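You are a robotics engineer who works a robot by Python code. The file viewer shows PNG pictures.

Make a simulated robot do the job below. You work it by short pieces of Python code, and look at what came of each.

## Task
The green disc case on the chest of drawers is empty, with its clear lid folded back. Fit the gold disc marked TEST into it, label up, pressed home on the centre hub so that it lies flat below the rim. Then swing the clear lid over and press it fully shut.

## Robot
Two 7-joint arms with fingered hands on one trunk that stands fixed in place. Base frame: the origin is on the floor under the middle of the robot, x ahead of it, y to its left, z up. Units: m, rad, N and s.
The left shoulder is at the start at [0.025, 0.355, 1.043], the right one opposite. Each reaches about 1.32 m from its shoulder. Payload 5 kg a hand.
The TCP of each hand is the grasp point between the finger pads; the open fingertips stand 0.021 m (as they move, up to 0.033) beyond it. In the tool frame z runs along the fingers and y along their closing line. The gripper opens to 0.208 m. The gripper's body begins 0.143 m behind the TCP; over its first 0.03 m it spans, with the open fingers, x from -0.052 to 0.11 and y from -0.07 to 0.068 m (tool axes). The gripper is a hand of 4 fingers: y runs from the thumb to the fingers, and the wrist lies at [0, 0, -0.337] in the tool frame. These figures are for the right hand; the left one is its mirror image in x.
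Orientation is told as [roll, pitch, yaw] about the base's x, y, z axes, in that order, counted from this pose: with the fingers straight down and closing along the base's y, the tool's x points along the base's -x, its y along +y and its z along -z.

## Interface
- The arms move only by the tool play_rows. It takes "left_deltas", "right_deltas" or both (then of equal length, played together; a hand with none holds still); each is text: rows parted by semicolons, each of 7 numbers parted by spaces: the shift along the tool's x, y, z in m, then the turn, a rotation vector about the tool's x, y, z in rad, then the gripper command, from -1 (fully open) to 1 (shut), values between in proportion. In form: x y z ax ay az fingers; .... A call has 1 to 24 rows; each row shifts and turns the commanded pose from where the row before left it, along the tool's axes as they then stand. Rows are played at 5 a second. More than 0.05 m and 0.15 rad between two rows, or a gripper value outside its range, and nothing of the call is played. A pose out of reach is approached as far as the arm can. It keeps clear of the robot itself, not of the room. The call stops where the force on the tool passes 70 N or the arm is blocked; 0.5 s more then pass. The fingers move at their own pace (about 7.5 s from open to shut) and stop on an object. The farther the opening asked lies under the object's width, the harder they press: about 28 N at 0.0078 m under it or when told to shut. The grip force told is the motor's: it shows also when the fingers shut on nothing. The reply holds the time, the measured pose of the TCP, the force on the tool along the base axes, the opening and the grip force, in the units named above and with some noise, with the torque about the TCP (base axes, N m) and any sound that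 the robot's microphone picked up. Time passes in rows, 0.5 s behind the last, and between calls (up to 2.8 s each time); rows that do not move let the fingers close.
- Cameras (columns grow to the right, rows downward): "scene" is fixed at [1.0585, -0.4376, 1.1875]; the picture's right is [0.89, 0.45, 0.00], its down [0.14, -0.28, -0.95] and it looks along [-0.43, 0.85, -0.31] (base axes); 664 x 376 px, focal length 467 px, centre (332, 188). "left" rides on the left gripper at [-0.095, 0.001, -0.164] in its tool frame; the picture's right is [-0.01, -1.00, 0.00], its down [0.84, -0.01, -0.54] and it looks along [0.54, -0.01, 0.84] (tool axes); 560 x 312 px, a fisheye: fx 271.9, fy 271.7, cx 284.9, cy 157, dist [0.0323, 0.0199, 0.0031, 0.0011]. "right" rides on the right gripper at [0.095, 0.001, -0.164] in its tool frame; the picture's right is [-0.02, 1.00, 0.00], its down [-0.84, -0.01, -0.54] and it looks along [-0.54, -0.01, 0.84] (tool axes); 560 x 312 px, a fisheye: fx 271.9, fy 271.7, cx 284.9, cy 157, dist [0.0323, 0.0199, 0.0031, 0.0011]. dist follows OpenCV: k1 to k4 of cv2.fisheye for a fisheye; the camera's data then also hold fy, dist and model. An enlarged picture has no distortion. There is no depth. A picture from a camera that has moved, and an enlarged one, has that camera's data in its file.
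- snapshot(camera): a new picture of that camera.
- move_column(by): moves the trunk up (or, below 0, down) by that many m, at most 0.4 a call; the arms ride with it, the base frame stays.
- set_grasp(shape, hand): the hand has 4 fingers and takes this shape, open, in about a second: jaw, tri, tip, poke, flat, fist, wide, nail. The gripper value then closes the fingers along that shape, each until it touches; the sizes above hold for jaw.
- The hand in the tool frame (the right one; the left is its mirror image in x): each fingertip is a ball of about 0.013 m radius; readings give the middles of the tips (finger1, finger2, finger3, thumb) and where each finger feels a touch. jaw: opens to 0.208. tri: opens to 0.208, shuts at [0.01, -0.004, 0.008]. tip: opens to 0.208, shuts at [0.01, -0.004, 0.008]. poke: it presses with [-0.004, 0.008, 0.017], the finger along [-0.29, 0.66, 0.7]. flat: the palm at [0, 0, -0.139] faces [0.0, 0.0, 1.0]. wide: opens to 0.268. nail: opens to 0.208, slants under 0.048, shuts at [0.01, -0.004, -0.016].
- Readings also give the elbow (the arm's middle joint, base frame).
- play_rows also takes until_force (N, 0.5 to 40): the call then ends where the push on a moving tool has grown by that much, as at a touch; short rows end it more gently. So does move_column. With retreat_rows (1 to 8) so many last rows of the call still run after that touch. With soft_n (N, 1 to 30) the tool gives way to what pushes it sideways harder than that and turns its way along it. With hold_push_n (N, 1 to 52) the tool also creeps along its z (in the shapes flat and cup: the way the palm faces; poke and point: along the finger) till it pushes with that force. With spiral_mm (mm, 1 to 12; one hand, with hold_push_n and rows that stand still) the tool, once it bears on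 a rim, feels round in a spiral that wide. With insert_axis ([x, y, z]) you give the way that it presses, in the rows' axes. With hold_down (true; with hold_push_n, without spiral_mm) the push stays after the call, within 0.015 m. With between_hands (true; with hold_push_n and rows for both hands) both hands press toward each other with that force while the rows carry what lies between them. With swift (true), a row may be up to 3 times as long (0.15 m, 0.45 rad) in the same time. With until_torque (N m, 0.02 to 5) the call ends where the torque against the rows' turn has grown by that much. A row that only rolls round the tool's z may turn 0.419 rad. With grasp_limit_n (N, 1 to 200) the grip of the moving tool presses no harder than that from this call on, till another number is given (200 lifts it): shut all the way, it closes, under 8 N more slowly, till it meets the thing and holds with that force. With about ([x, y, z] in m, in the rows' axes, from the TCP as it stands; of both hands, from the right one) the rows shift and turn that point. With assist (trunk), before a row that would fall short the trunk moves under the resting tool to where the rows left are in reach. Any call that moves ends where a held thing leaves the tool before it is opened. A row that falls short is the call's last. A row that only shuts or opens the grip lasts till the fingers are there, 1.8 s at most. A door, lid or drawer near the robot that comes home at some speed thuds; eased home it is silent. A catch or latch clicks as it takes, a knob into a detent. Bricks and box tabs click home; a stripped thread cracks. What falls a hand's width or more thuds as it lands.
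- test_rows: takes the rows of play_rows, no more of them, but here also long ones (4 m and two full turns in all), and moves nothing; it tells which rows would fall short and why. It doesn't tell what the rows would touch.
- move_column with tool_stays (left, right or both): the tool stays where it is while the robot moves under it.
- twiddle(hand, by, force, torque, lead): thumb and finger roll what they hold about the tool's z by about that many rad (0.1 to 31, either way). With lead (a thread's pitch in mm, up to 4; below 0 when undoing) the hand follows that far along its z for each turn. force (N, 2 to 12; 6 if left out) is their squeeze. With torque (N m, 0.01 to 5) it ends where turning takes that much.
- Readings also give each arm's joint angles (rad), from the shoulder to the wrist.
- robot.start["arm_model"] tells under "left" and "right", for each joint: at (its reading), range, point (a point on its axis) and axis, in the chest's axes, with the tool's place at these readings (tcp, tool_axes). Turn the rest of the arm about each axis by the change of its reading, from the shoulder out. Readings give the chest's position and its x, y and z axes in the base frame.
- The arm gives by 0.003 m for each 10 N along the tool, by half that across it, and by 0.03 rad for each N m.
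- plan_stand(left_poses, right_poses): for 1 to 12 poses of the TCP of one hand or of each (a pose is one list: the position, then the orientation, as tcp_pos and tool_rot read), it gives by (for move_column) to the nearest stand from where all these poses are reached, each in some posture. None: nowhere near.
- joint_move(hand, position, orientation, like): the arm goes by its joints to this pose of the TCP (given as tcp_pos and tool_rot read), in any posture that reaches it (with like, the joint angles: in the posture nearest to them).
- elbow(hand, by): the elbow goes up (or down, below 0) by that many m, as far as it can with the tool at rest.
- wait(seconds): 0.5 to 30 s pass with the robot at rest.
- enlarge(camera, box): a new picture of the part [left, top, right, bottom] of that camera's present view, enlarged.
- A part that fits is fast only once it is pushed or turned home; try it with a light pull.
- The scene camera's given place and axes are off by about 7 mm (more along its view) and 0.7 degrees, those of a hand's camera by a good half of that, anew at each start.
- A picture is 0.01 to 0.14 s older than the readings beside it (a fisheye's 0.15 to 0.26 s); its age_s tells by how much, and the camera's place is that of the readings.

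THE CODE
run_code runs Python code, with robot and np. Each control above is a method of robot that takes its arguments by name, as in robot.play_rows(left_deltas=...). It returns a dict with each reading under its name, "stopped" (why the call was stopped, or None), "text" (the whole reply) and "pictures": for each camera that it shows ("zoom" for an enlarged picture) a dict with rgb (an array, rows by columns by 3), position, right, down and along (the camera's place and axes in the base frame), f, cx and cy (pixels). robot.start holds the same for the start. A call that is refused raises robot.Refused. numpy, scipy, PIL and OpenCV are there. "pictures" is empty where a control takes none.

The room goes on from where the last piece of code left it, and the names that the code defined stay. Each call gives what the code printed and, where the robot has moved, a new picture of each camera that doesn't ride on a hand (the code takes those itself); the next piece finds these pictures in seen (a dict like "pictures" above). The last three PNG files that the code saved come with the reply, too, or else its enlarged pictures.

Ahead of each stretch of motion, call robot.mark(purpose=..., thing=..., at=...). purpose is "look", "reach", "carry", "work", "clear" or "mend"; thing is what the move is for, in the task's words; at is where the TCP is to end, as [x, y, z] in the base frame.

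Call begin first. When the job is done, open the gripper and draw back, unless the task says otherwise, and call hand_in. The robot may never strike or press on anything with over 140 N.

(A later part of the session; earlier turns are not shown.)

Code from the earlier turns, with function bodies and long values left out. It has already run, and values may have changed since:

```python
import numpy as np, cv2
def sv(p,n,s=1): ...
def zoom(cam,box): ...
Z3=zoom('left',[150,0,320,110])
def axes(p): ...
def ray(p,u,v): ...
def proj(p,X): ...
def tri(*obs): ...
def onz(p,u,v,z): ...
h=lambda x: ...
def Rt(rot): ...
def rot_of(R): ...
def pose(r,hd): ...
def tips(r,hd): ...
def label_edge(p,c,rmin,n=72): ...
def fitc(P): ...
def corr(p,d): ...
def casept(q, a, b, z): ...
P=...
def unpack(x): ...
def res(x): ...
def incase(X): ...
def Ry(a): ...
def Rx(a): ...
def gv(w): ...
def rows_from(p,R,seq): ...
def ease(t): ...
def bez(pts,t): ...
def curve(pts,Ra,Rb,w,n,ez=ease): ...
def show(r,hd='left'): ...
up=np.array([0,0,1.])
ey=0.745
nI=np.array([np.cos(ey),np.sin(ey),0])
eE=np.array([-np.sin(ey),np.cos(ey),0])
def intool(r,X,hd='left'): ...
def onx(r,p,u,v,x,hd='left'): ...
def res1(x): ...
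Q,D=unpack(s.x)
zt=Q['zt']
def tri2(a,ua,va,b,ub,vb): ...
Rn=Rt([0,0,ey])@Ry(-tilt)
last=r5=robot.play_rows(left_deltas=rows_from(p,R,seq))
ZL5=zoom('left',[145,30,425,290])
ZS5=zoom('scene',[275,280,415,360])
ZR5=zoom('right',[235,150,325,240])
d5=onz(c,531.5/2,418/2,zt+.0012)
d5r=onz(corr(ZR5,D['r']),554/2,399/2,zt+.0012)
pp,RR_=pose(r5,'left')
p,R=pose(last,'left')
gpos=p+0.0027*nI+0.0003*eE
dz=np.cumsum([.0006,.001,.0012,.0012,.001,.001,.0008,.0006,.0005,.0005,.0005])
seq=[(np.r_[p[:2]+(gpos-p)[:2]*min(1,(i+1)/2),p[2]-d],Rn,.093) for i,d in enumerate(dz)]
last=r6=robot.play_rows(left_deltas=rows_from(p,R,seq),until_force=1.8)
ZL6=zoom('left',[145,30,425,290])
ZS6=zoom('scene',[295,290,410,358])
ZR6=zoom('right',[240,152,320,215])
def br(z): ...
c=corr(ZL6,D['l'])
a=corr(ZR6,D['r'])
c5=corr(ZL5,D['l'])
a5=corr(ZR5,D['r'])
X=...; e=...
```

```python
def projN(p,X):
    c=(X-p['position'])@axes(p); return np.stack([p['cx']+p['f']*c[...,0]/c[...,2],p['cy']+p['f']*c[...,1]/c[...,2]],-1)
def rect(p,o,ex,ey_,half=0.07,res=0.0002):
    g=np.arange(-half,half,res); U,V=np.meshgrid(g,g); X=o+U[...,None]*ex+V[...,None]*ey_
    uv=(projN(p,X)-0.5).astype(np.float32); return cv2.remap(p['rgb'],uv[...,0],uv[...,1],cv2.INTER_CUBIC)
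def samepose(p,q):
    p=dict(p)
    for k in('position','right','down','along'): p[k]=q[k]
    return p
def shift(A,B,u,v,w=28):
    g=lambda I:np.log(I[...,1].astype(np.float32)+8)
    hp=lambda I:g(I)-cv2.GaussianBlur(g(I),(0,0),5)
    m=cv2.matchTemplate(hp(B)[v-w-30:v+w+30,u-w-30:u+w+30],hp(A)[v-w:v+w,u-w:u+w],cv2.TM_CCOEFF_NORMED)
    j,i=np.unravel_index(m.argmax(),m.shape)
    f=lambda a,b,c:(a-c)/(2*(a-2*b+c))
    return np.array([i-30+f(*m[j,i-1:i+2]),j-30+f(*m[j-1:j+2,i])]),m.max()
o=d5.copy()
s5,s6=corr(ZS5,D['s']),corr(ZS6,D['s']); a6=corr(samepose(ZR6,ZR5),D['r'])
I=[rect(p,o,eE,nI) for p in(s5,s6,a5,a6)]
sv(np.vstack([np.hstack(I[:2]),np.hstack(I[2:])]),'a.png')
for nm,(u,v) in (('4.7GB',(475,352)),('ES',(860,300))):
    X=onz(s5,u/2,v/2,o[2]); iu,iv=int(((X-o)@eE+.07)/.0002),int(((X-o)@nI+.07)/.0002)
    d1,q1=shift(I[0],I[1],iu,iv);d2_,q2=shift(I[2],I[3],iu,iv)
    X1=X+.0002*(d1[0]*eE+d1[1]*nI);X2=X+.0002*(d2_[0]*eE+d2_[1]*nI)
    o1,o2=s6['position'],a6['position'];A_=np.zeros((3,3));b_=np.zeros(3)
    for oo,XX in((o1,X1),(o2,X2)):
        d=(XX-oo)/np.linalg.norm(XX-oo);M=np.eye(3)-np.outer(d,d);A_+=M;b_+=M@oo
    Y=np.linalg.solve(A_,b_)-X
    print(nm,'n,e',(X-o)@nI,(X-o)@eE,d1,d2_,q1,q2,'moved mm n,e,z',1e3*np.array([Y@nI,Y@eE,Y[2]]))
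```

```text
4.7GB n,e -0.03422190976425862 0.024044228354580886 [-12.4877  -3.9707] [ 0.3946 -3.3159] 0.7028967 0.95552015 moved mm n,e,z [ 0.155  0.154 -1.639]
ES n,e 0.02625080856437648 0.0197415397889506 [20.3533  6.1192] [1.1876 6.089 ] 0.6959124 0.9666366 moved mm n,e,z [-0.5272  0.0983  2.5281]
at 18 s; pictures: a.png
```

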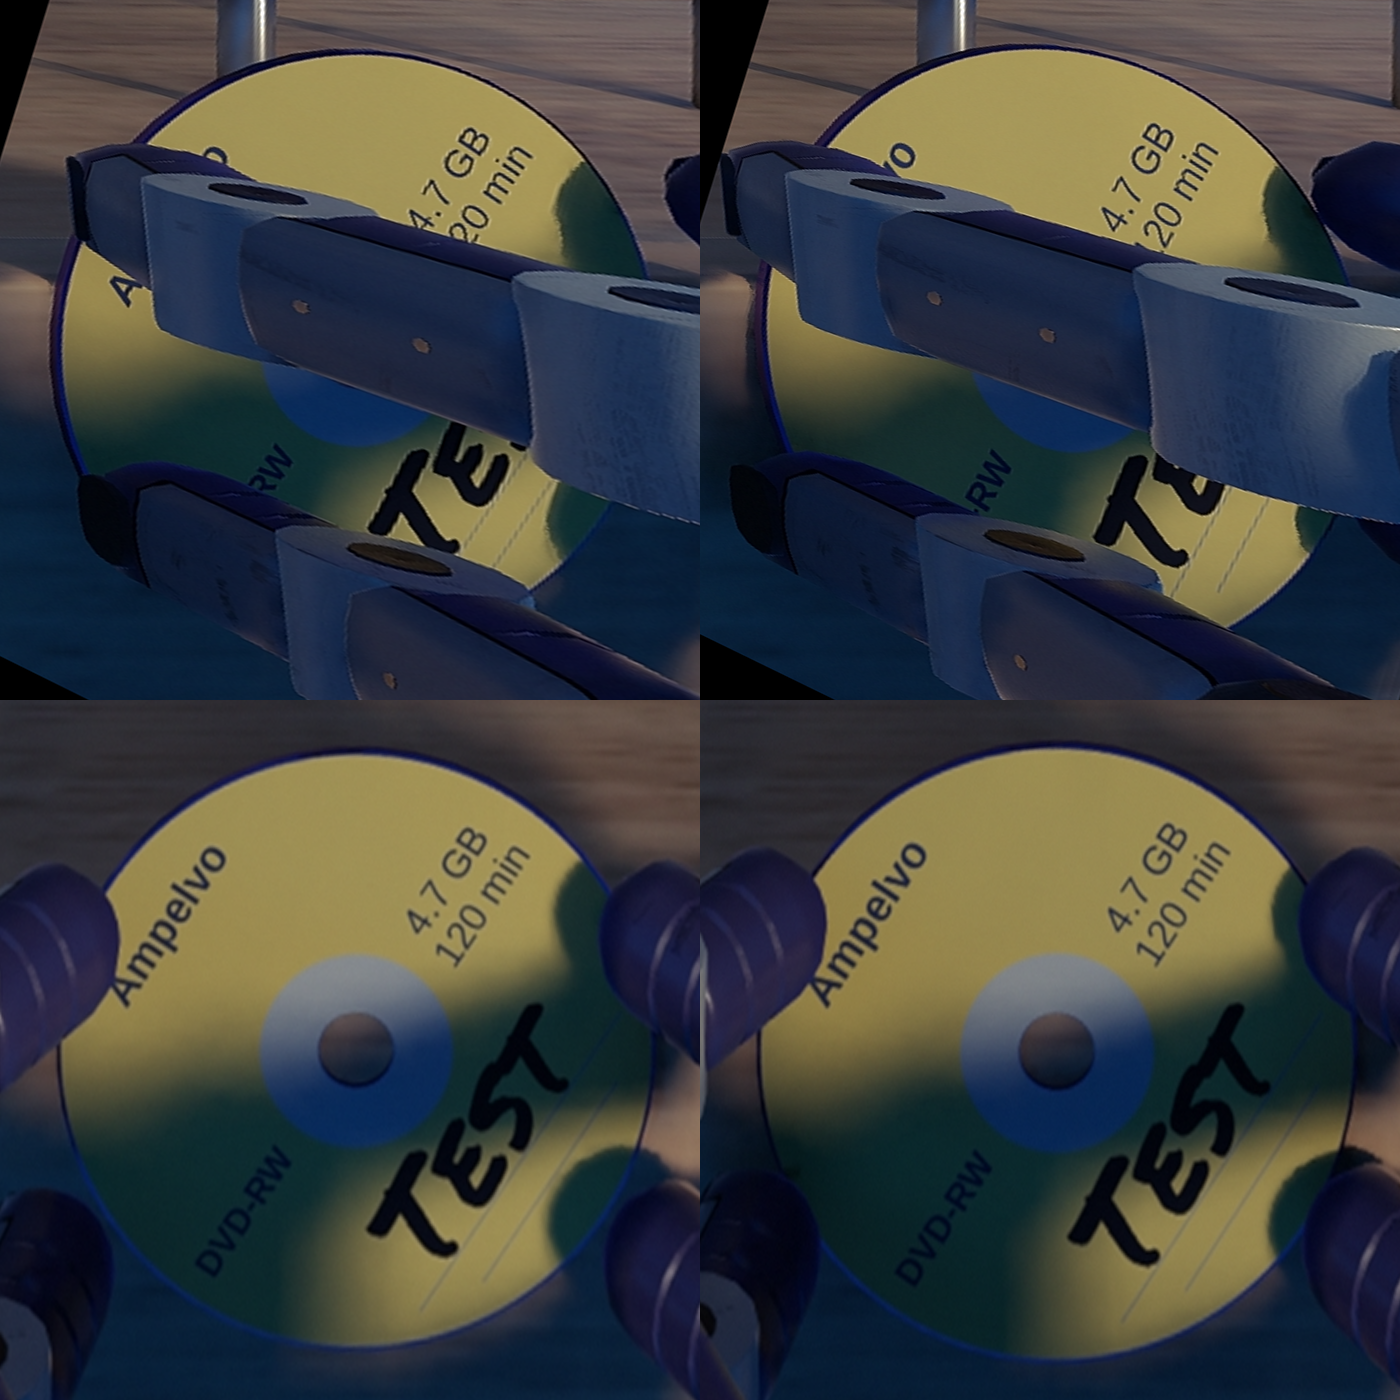

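```python
p,R=pose(last,'left')
robot.mark(purpose='reach',thing='gold disc marked TEST',at=[float(v) for v in p])
seq=[(p+up*d,R,.076) for d in (0,0,.00025,.0005,.0005,.0005,.0005)]
last=r7=robot.play_rows(left_deltas=rows_from(p,R,seq),grasp_limit_n=3)
show(last)
ZL7=zoom('left',[145,30,425,290]);ZS7=zoom('scene',[295,293,410,361]);ZR7=zoom('right',[240,152,320,215])
sv(br(ZL7),'a.png',2);sv(br(ZS7),'b.png',2);sv(br(ZR7),'c.png',2)
```

```text
t: 19.9
left_tcp_pos: [0.8256, 0.0909, 0.8215]
left_tool_rot: [0.0, -0.085, 0.744]
left_force: [-1.7, 0.8, 3.5]
left_mean force: [-0.96, 0.81, 3.06]
left_moment: [-0.07, -0.03, -0.06]
left_opening: 0.081
left_gripper_force: 3.0
left_shape: jaw
left_fingertips: [[-0.029, 0.0534, 0.0081], [0.029, 0.0528, 0.0078], [0.0291, -0.0547, 0.0079], [-0.0298, -0.0524, 0.0078]]
left_touch: [[-0.025, 0.0537, 0.0208], [0.0246, 0.053, 0.0209], [0.0263, -0.0537, 0.021], [-0.0302, -0.0527, 0.0208]]
left_joint angles: [1.93, 0.22, -1.901, 1.248, -1.257, 1.459, 0.131]
left_elbow: [0.5054, 0.4291, 1.2007]
left joints allow a turn about the tool's z of: [3.142, -3.142]
chest position: [0.0043, 0.0002, 1.0432]
at 20 s; pictures: scene, a.png, b.png, c.png
```

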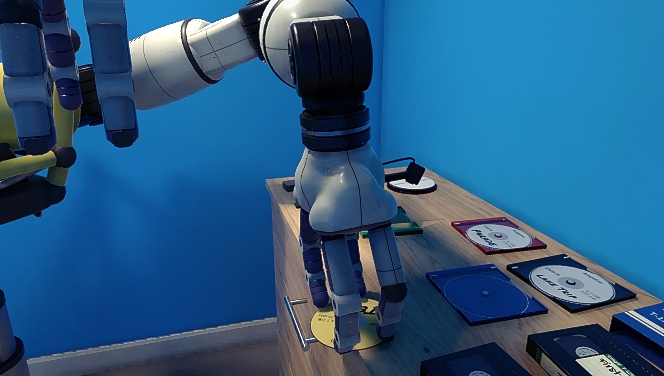

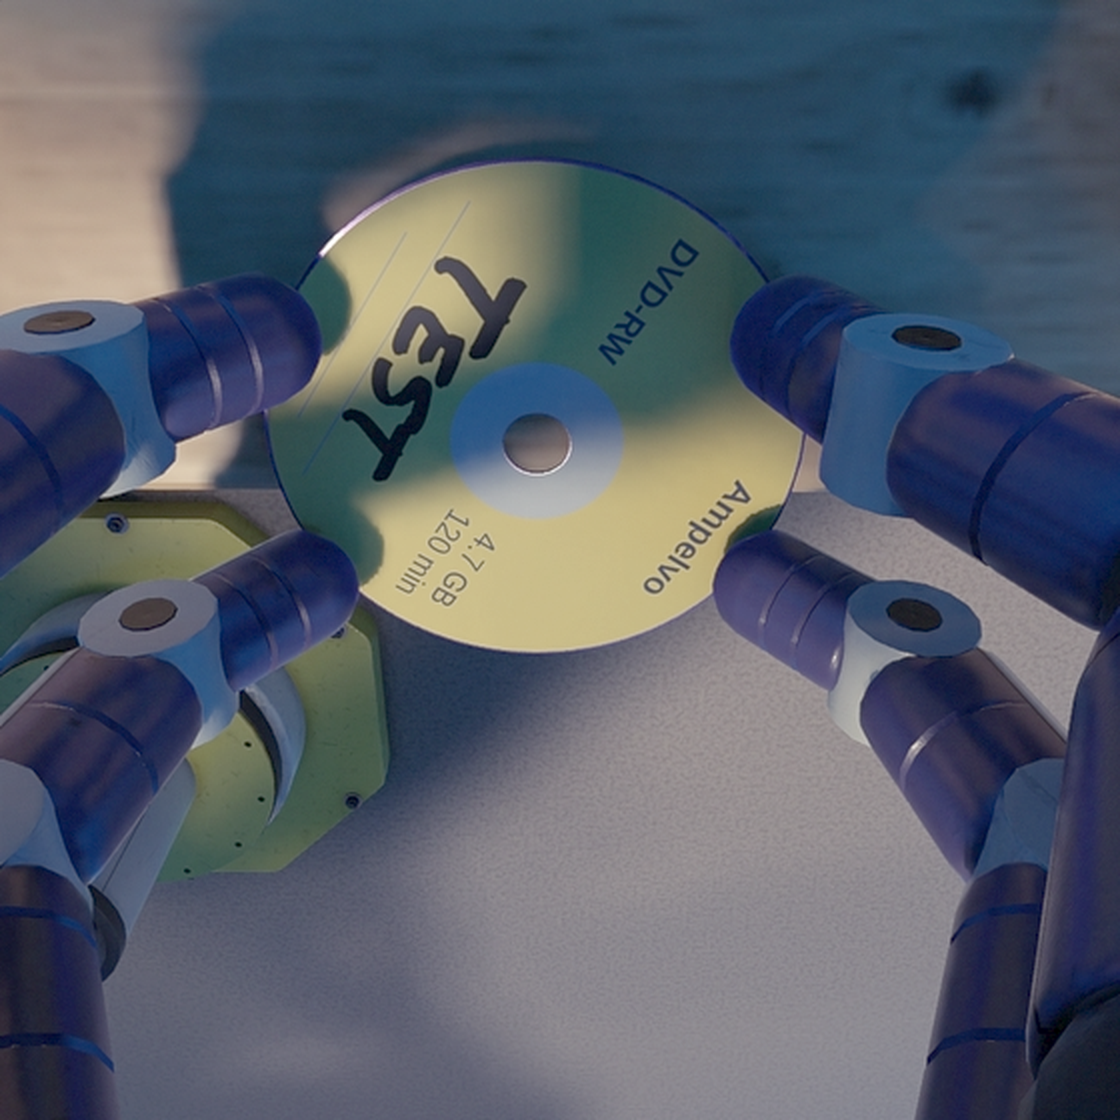

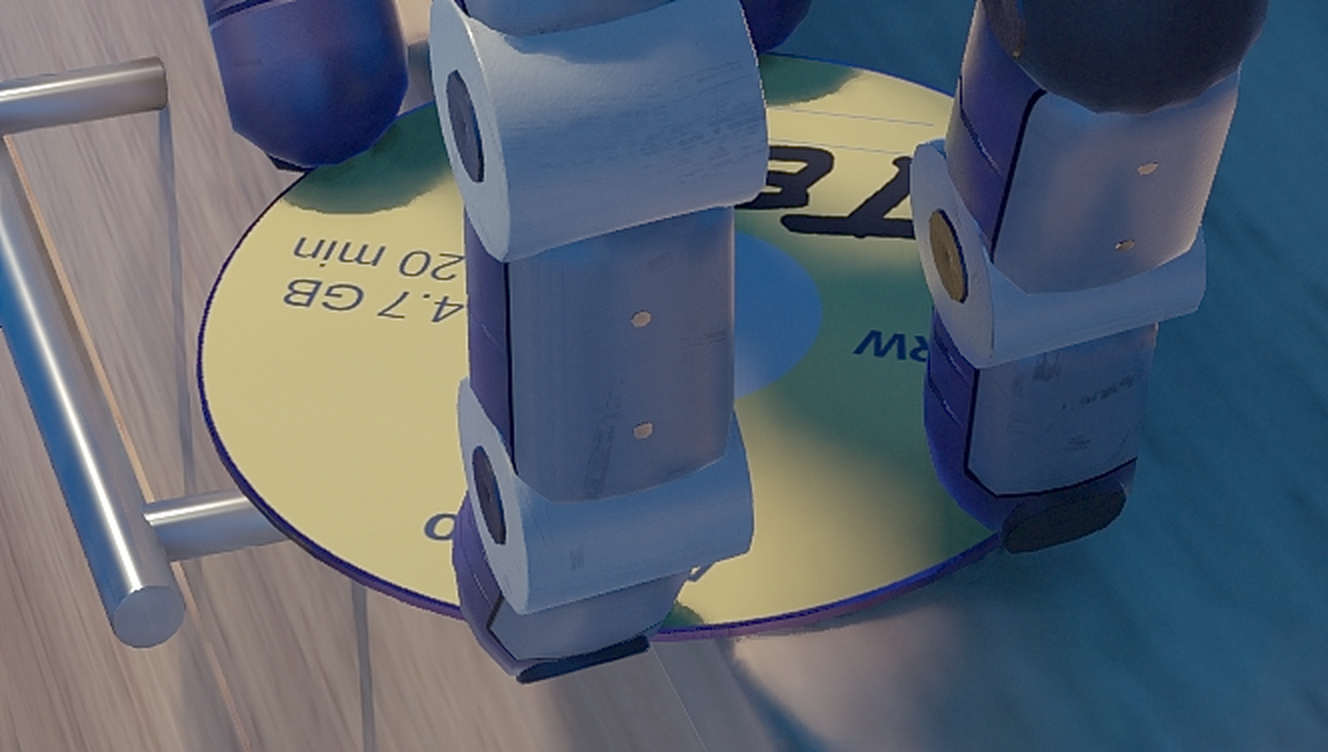

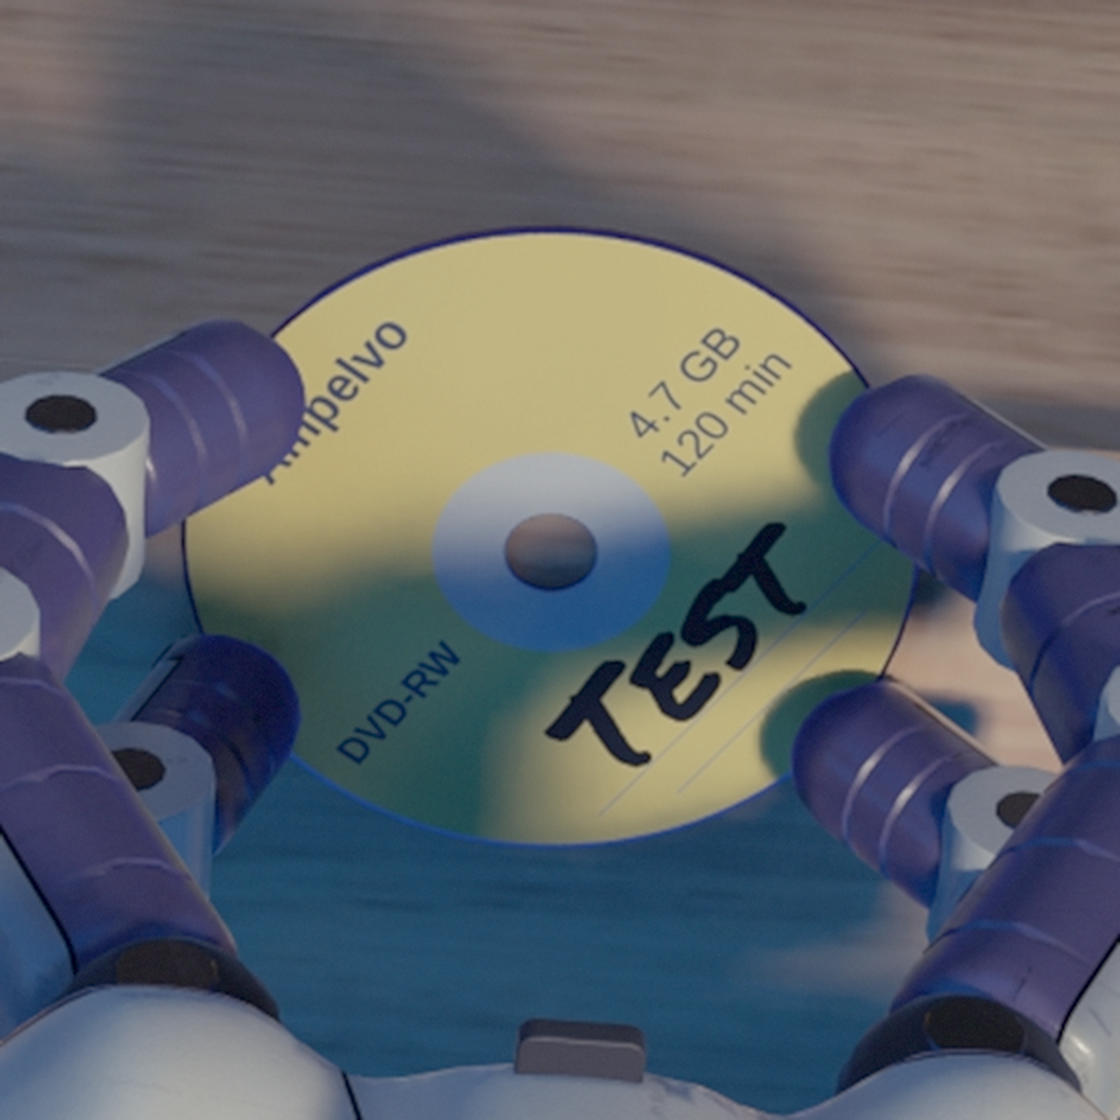

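```python
p,R=pose(last,'left')
Rc=Rt([0,0,Q['cyaw']-np.pi/2]); hubp=casept(Q,0,0,0)
robot.mark(purpose='carry',thing='gold disc marked TEST',at=[float(v) for v in hubp+up*0.03])
p2=p+0.050*nI+0.008*eE+up*0.022
seq=curve([p,p+up*.012,p+up*.018+.01*nI,p2],R,Rt([0,0,ey-0.06]),.076,10)
last=r8=robot.play_rows(left_deltas=rows_from(p,R,seq))
show(last)
ZL8=zoom('left',[145,30,425,290]);ZS8=zoom('scene',[320,270,440,340])
sv(br(ZL8),'a.png',2);sv(br(ZS8),'b.png',2)
```

```text
t: 22.4
left_tcp_pos: [0.8591, 0.1292, 0.8433]
left_tool_rot: [0.004, -0.004, 0.689]
left_force: [-0.7, 0.0, -0.5]
left_moment: [0.03, 0.0, 0.0]
left_opening: 0.081
left_gripper_force: 3.2
left_shape: jaw
left_fingertips: [[-0.0294, 0.0532, 0.0082], [0.0288, 0.0527, 0.0077], [0.0293, -0.0542, 0.0077], [-0.0298, -0.0524, 0.0078]]
left_touch: [[-0.0248, 0.0529, 0.0217], [0.0241, 0.0522, 0.0202], [0.0244, -0.0544, 0.0206], [-0.0245, -0.0545, 0.0214]]
left_joint angles: [1.904, 0.243, -1.862, 1.103, -1.21, 1.529, -0.073]
left_elbow: [0.5081, 0.4411, 1.189]
left joints allow a turn about the tool's z of: [2.967, -3.316]
chest position: [0.0045, 0.0003, 1.0432]
at 22 s; pictures: scene, a.png, b.png
```

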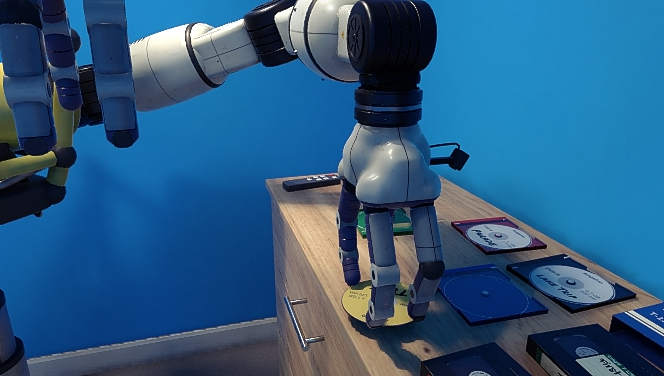

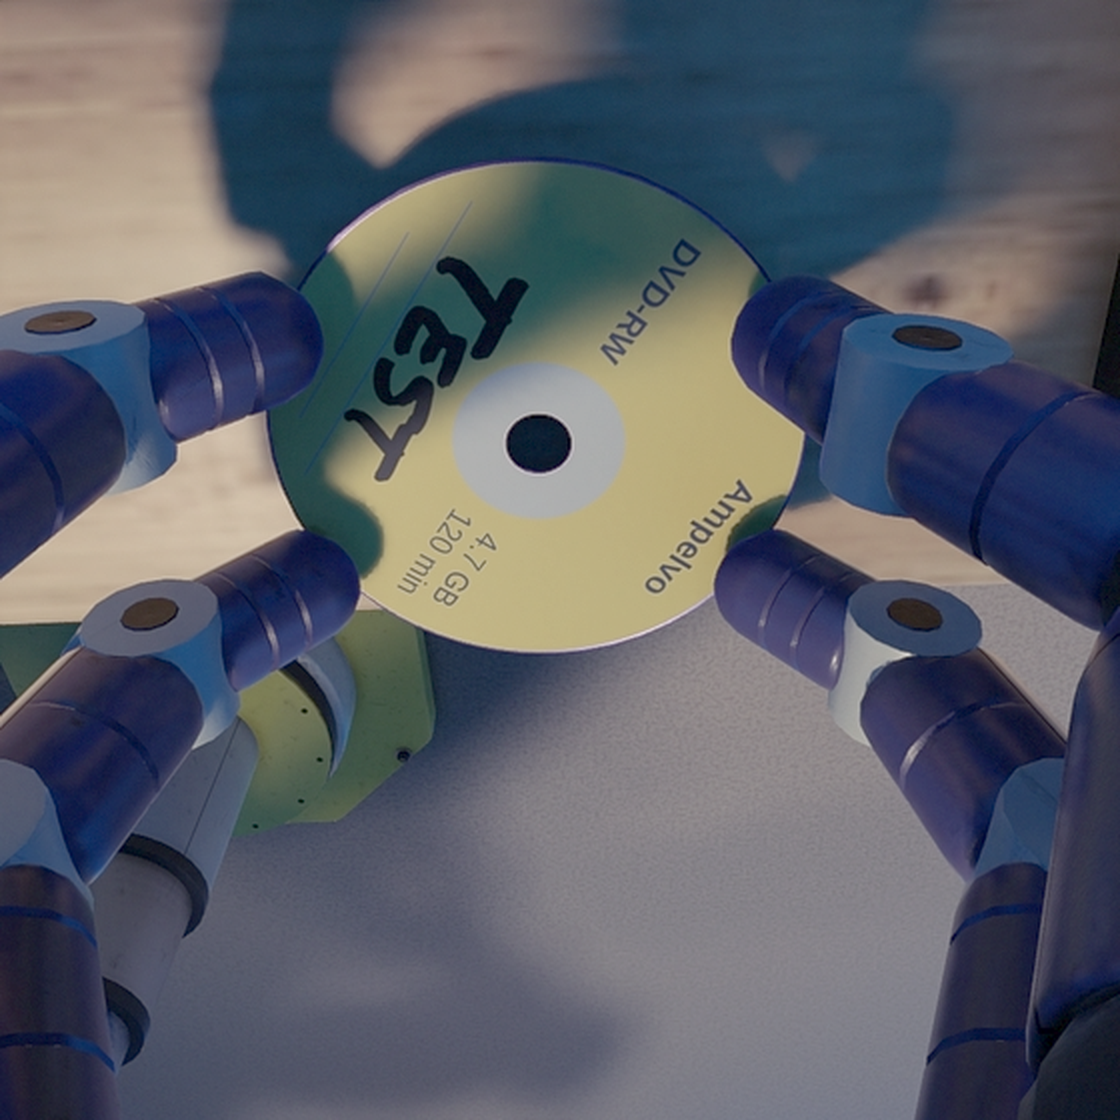

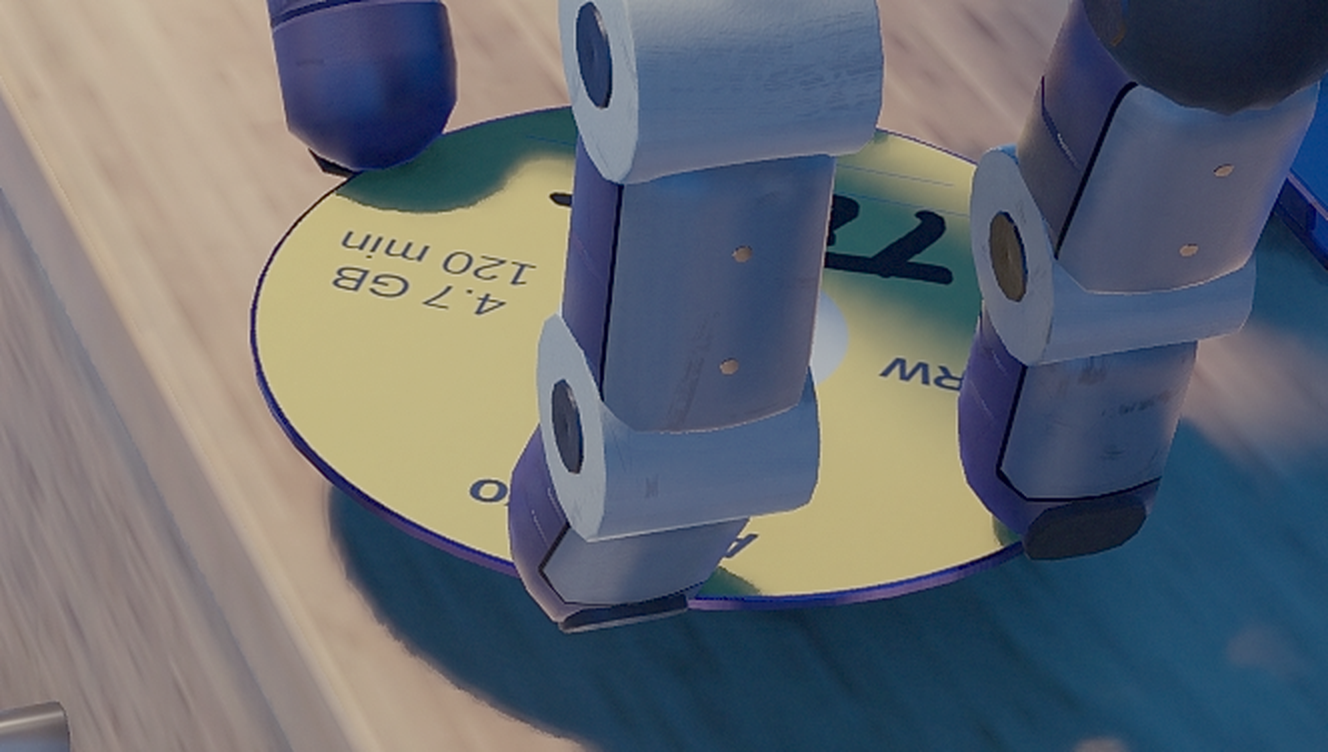

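```python
def ontz(r,p,u,v,z):
    o,d=ray(p,u,v); pp,R=pose(r,'left'); o=R.T@(o-pp); d=R.T@d; return o+d*(z-o[2])/d[2]
DT=ontz(r8,corr(ZL8,D['l']),538.5/2,443.5/2,0.0208); print(DT)
p,R=pose(last,'left')
end=casept(Q,0,0,0.022)-Rc@DT
pc=incase(p)
seq=curve([p,casept(Q,pc[0]+.015,pc[1]+.03,0.165),casept(Q,0,-0.02,0.165),end],R,Rc,.076,24)
cl=[]
for X,R_,w in seq:
    q=incase(X); m=1
    for a_ in np.linspace(0,6.28,40):
        for rr in(0.03,0.07):
            aa,bb=q[0]+rr*np.cos(a_),q[1]+rr*np.sin(a_)
            if abs(aa)<.068 and -.185<bb<-.064: m=min(m,q[2]-.024-(.01+(-bb-.064)*.554))
    cl.append(round(m,3))
print(cl)
assert min(cl)>0.004
last=r9=robot.play_rows(left_deltas=rows_from(p,R,seq))
show(last); print(end)
ZL9=zoom('left',[145,20,425,290]);ZS9=zoom('scene',[335,185,445,247]);ZR9=zoom('right',[345,205,425,275])
sv(br(ZL9),'a.png',2);sv(br(ZS9),'b.png',2);sv(br(ZR9),'c.png',2)
```

```text
[-0.0009 -0.0005  0.0208]
[1, 1, 1, 1, 1, 1, 1, 1, np.float64(0.022), np.float64(0.031), np.float64(0.033), np.float64(0.034), np.float64(0.036), np.float64(0.032), np.float64(0.039), np.float64(0.043), np.float64(0.043), np.float64(0.039), np.float64(0.033), np.float64(0.026), np.float64(0.019), np.float64(0.012), np.float64(0.008), np.float64(0.006)]
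t: 27.4
left_tcp_pos: [0.7371, 0.4608, 0.843]
left_tool_rot: [0.004, 0.002, -0.932]
left_force: [0.2, 0.5, 0.6]
left_moment: [0.02, 0.01, 0.0]
left_opening: 0.0805
left_gripper_force: 2.9
left_shape: jaw
left_fingertips: [[-0.0294, 0.0532, 0.0082], [0.0288, 0.0527, 0.0077], [0.0293, -0.0542, 0.0077], [-0.0298, -0.0524, 0.0078]]
left_touch: [[-0.0239, 0.0527, 0.0207], [0.0243, 0.0519, 0.0208], [0.0247, -0.0549, 0.0204], [-0.0249, -0.0554, 0.0213]]
left_joint angles: [1.916, 0.901, -1.768, 1.613, -1.37, 1.625, -1.806]
left_elbow: [0.3538, 0.7307, 1.1483]
left joints allow a turn about the tool's z of: [1.222, -4.887]
chest position: [0.0045, -0.0008, 1.0446]
[0.7383 0.4587 0.8428]
at 27 s; pictures: scene, a.png, b.png, c.png
```

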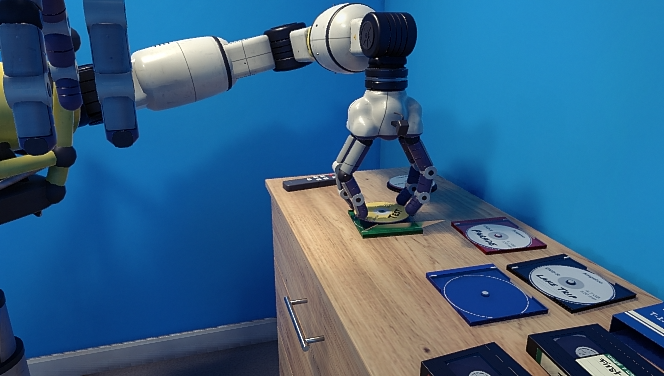

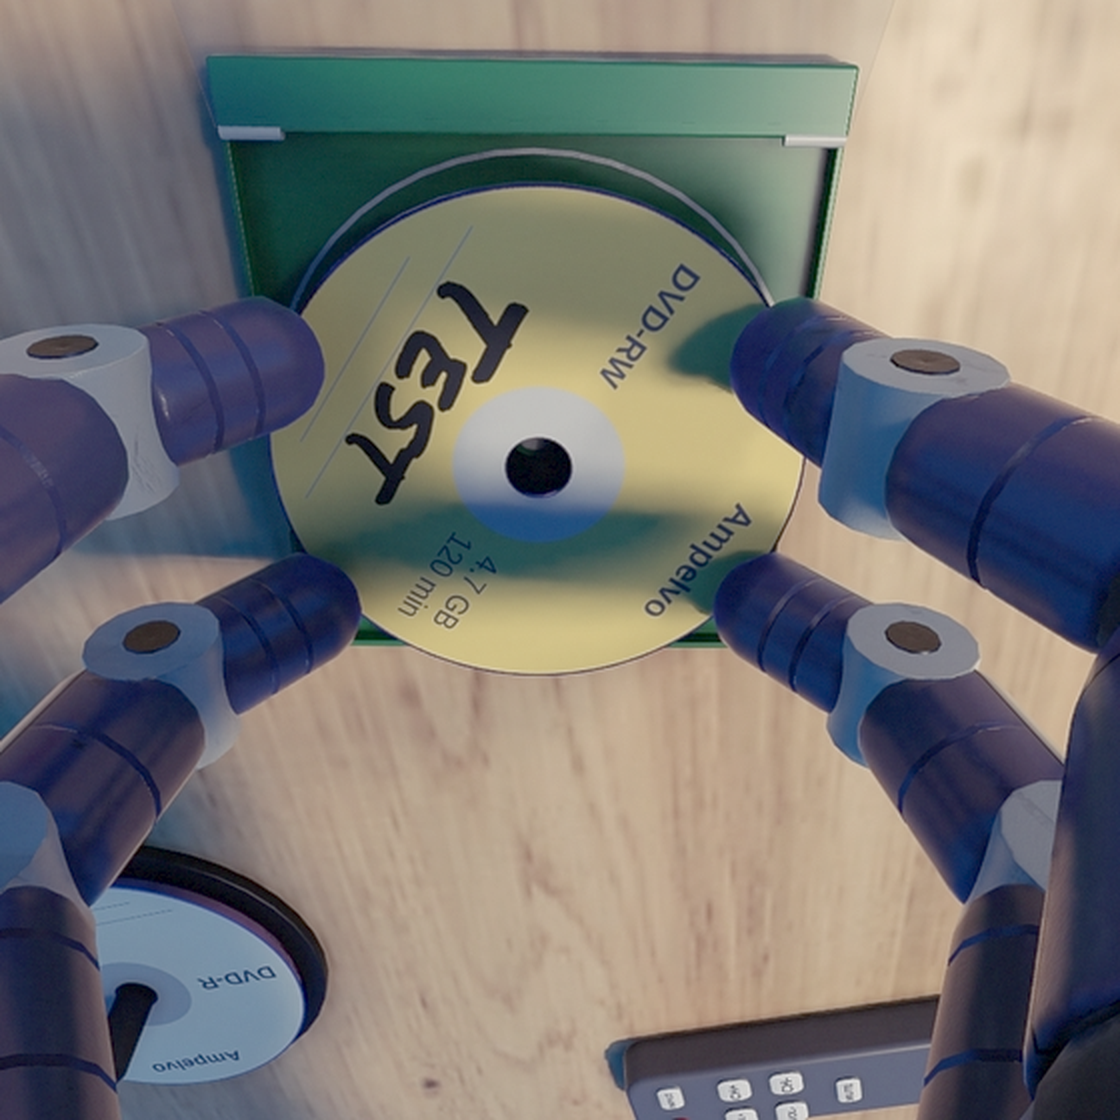

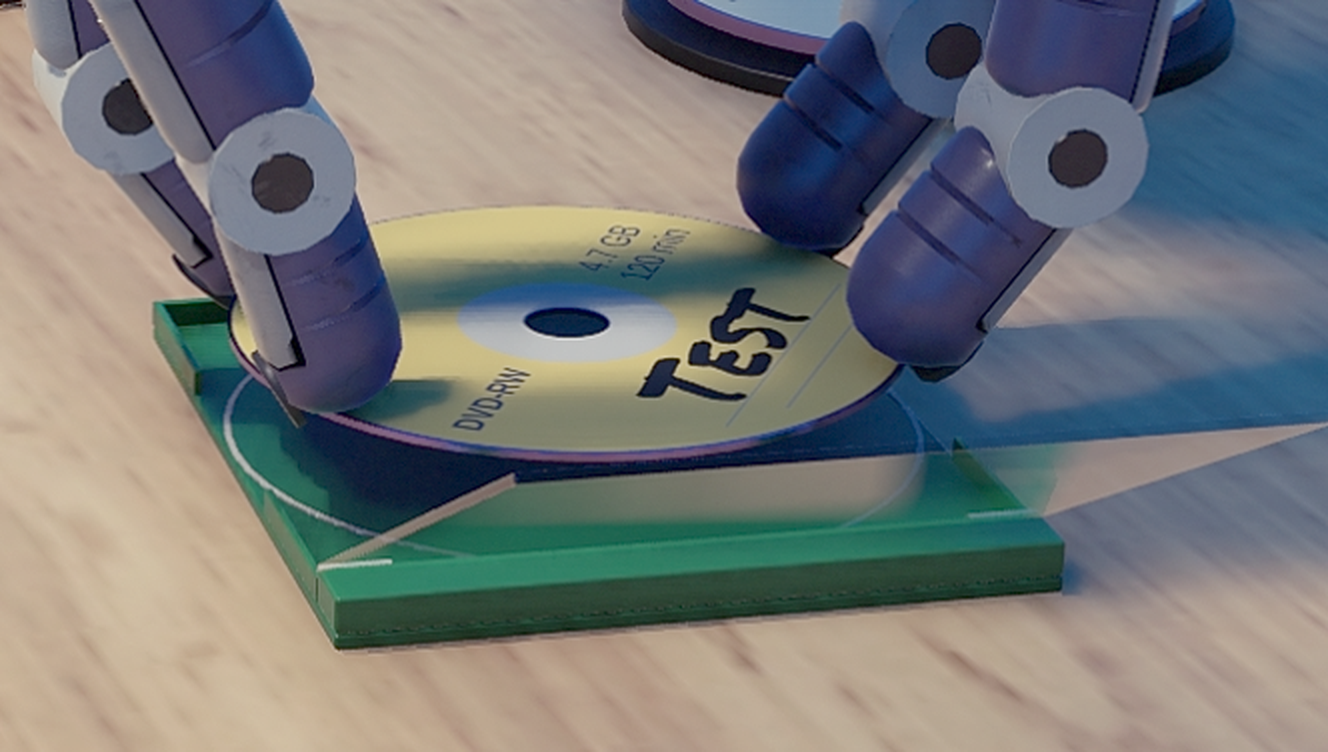

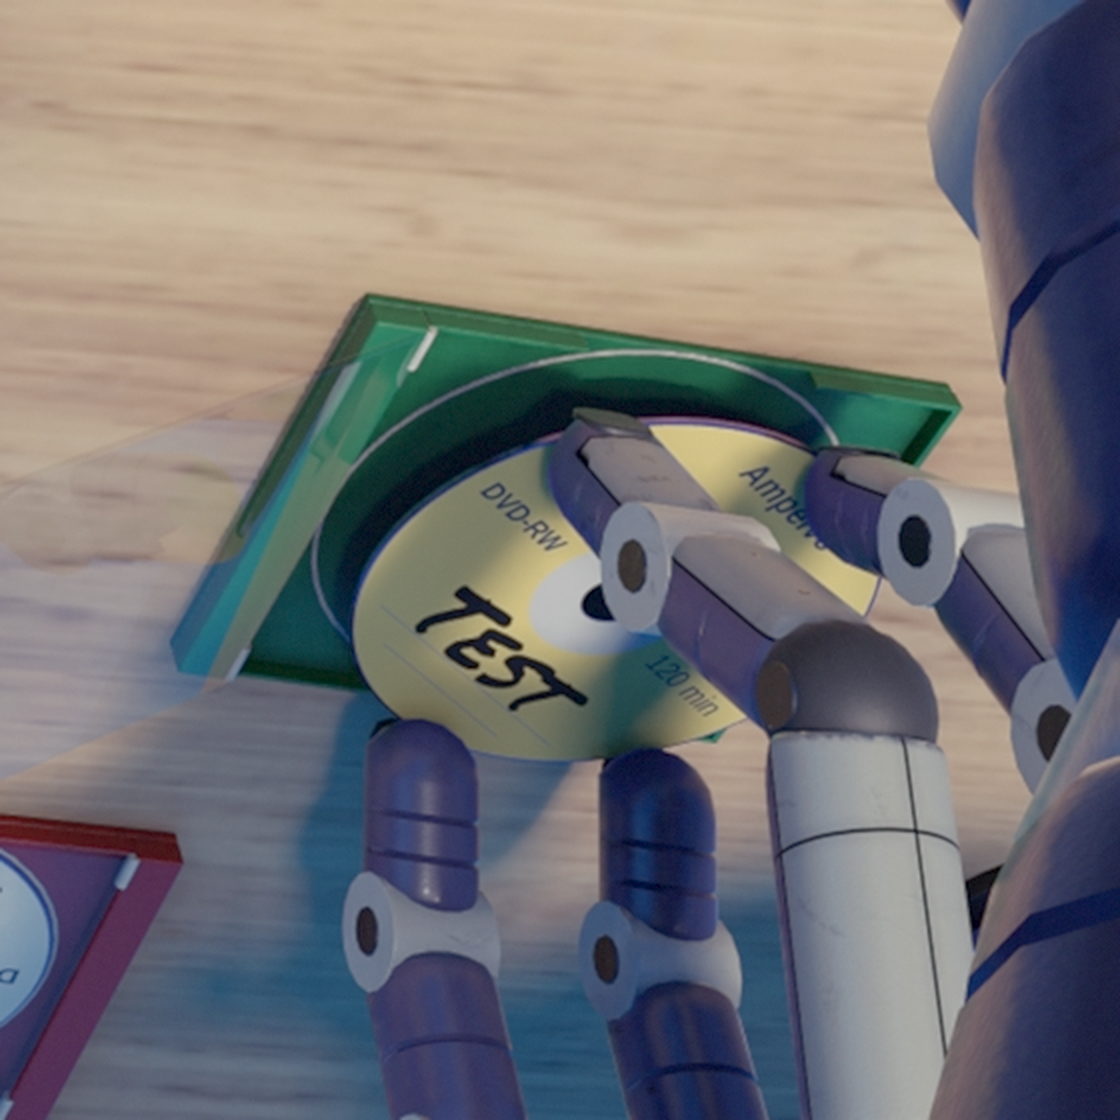

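```python
c=corr(ZL9,D['l'])
for nm,u,v,z in(('nr',207,56,.009),('nl',858,66,.009),('ring',534,152,.003),('ringL',300,300,.003),('ringR',768,300,.003),('far',365,645,.009),('far',700,647,.009),('spine in',530,133.5,.009)): print(nm,incase(onz(c,u/2,v/2,zt+z)))
pp,R_=pose(r9,'left'); DT=ontz(r9,c,538.5/2,467/2,.0208); print(DT,incase(pp+R_@DT))
print('tri hole',[incase(x) if i==0 else x for i,x in enumerate(tri((c,538.5/2,467/2),(corr(ZS9,D['s']),567/2,323/2)))])
print('ring r',[np.hypot(*incase(onz(corr(Z3,D['l']),u/2,v/2,zt+.003))[:2]).round(4) for u,v in((293,565),(729,630),(478,369),(545,826))])
ZH=zoom('left',[254,137,306,189]); sv(br(ZH),'a.png',2)
print(proj(corr(ZH,D['l']),P['hub'](Q))*2)
```

```text
nr [ 0.0616 -0.0778  0.009 ]
nl [-0.0627 -0.0773  0.009 ]
ring [-0.0004 -0.0607  0.003 ]
ringL [ 0.0522 -0.0296  0.003 ]
ringR [-0.0528 -0.0306  0.003 ]
far [0.0462 0.0629 0.009 ]
far [-0.0454  0.0629  0.009 ]
spine in [ 0.0002 -0.0649  0.009 ]
[-0.0015 -0.0024  0.0208] [-0.0015  0.0019  0.0222]
tri hole [array([-0.0013,  0.0015,  0.0228]), [0.0003, 0.0003]]
ring r [np.float64(0.0614), np.float64(0.0613), np.float64(0.061), np.float64(0.0617)]
[ 518.1127 -157.0044]
at 27 s; pictures: a.png
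```

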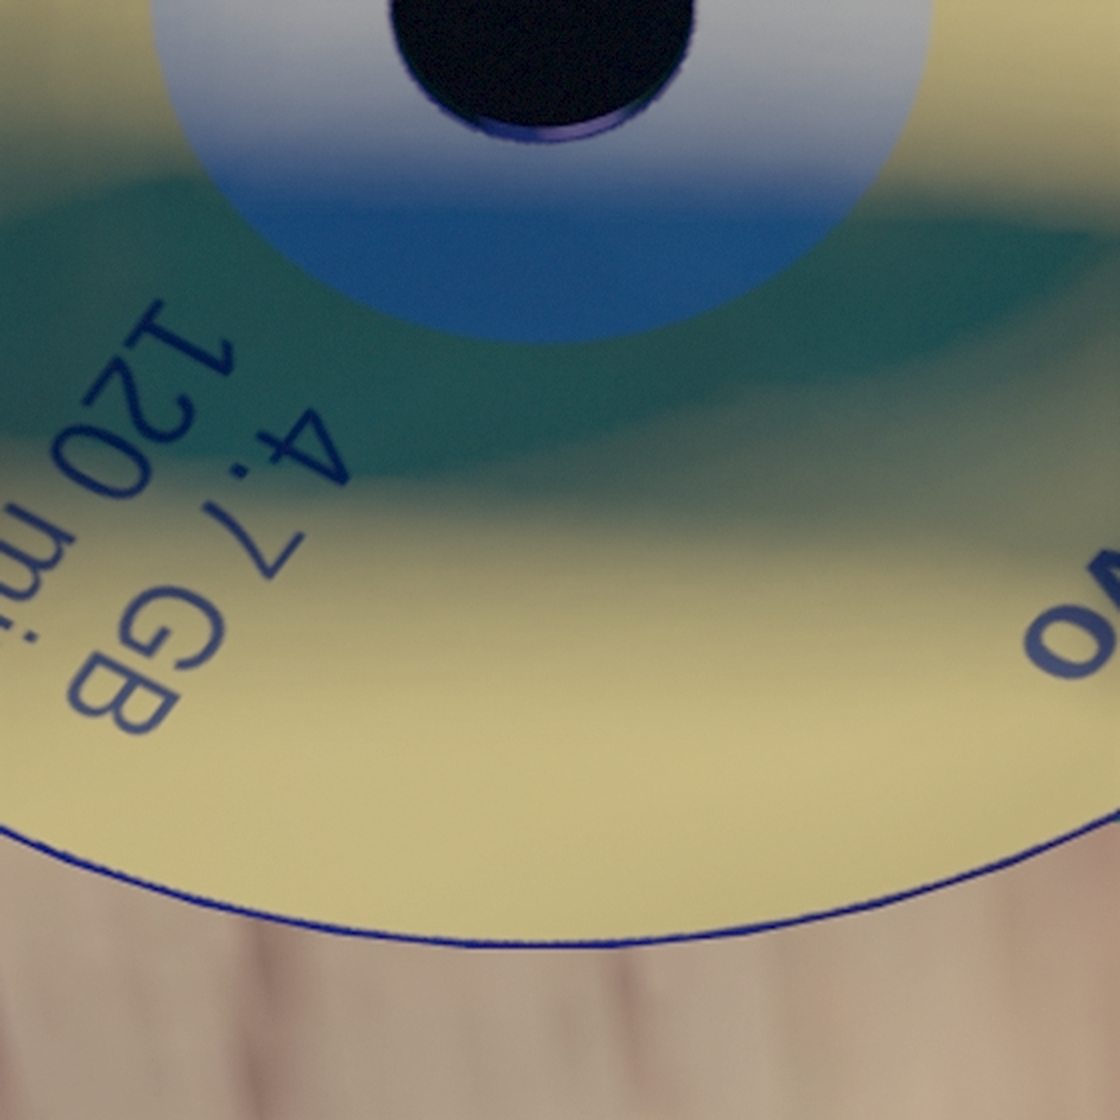

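```python
aA=casept(Q,1,0,0)-casept(Q,0,0,0); bB=casept(Q,0,1,0)-casept(Q,0,0,0)
p,R=pose(last,'left')
end=p+0.0011*aA-0.0019*bB-up*0.011
seq=curve([p,np.r_[end[:2],p[2]-.003],end],R,Rc,.076,7)
last=r10=robot.play_rows(left_deltas=rows_from(p,R,seq),until_force=3)
show(last); print(end)
ZL10=zoom('left',[145,20,425,290]);ZH=zoom('left',[254,110,306,162]);ZS10=zoom('scene',[335,185,445,247])
sv(br(ZL10),'a.png',2);sv(br(ZH),'b.png',2);sv(br(ZS10),'c.png',2)
print(ZL10['position'],ZH['position'])
```

```text
t: 29.1
left_tcp_pos: [0.7402, 0.4586, 0.833]
left_tool_rot: [0.0, -0.006, -0.94]
left_force: [0.7, 1.0, -0.3]
left_moment: [0.01, 0.05, 0.01]
left_opening: 0.0805
left_gripper_force: 3.0
left_shape: jaw
left_fingertips: [[-0.0294, 0.0532, 0.0082], [0.0288, 0.0527, 0.0077], [0.0293, -0.0542, 0.0077], [-0.0298, -0.0524, 0.0078]]
left_touch: [[-0.0242, 0.0529, 0.021], [0.0241, 0.0516, 0.0202], [0.025, -0.0551, 0.0208], [-0.0252, -0.0548, 0.0205]]
left_joint angles: [1.922, 0.902, -1.792, 1.614, -1.365, 1.597, -1.817]
left_elbow: [0.3526, 0.7314, 1.1453]
left joints allow a turn about the tool's z of: [1.047, -4.887]
chest position: [0.0046, 0.0009, 1.043]
[0.7391 0.4599 0.832 ]
[0.7954 0.3847 0.9967] [0.7954 0.3847 0.9967]
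at 29 s; pictures: scene, a.png, b.png, c.png
```

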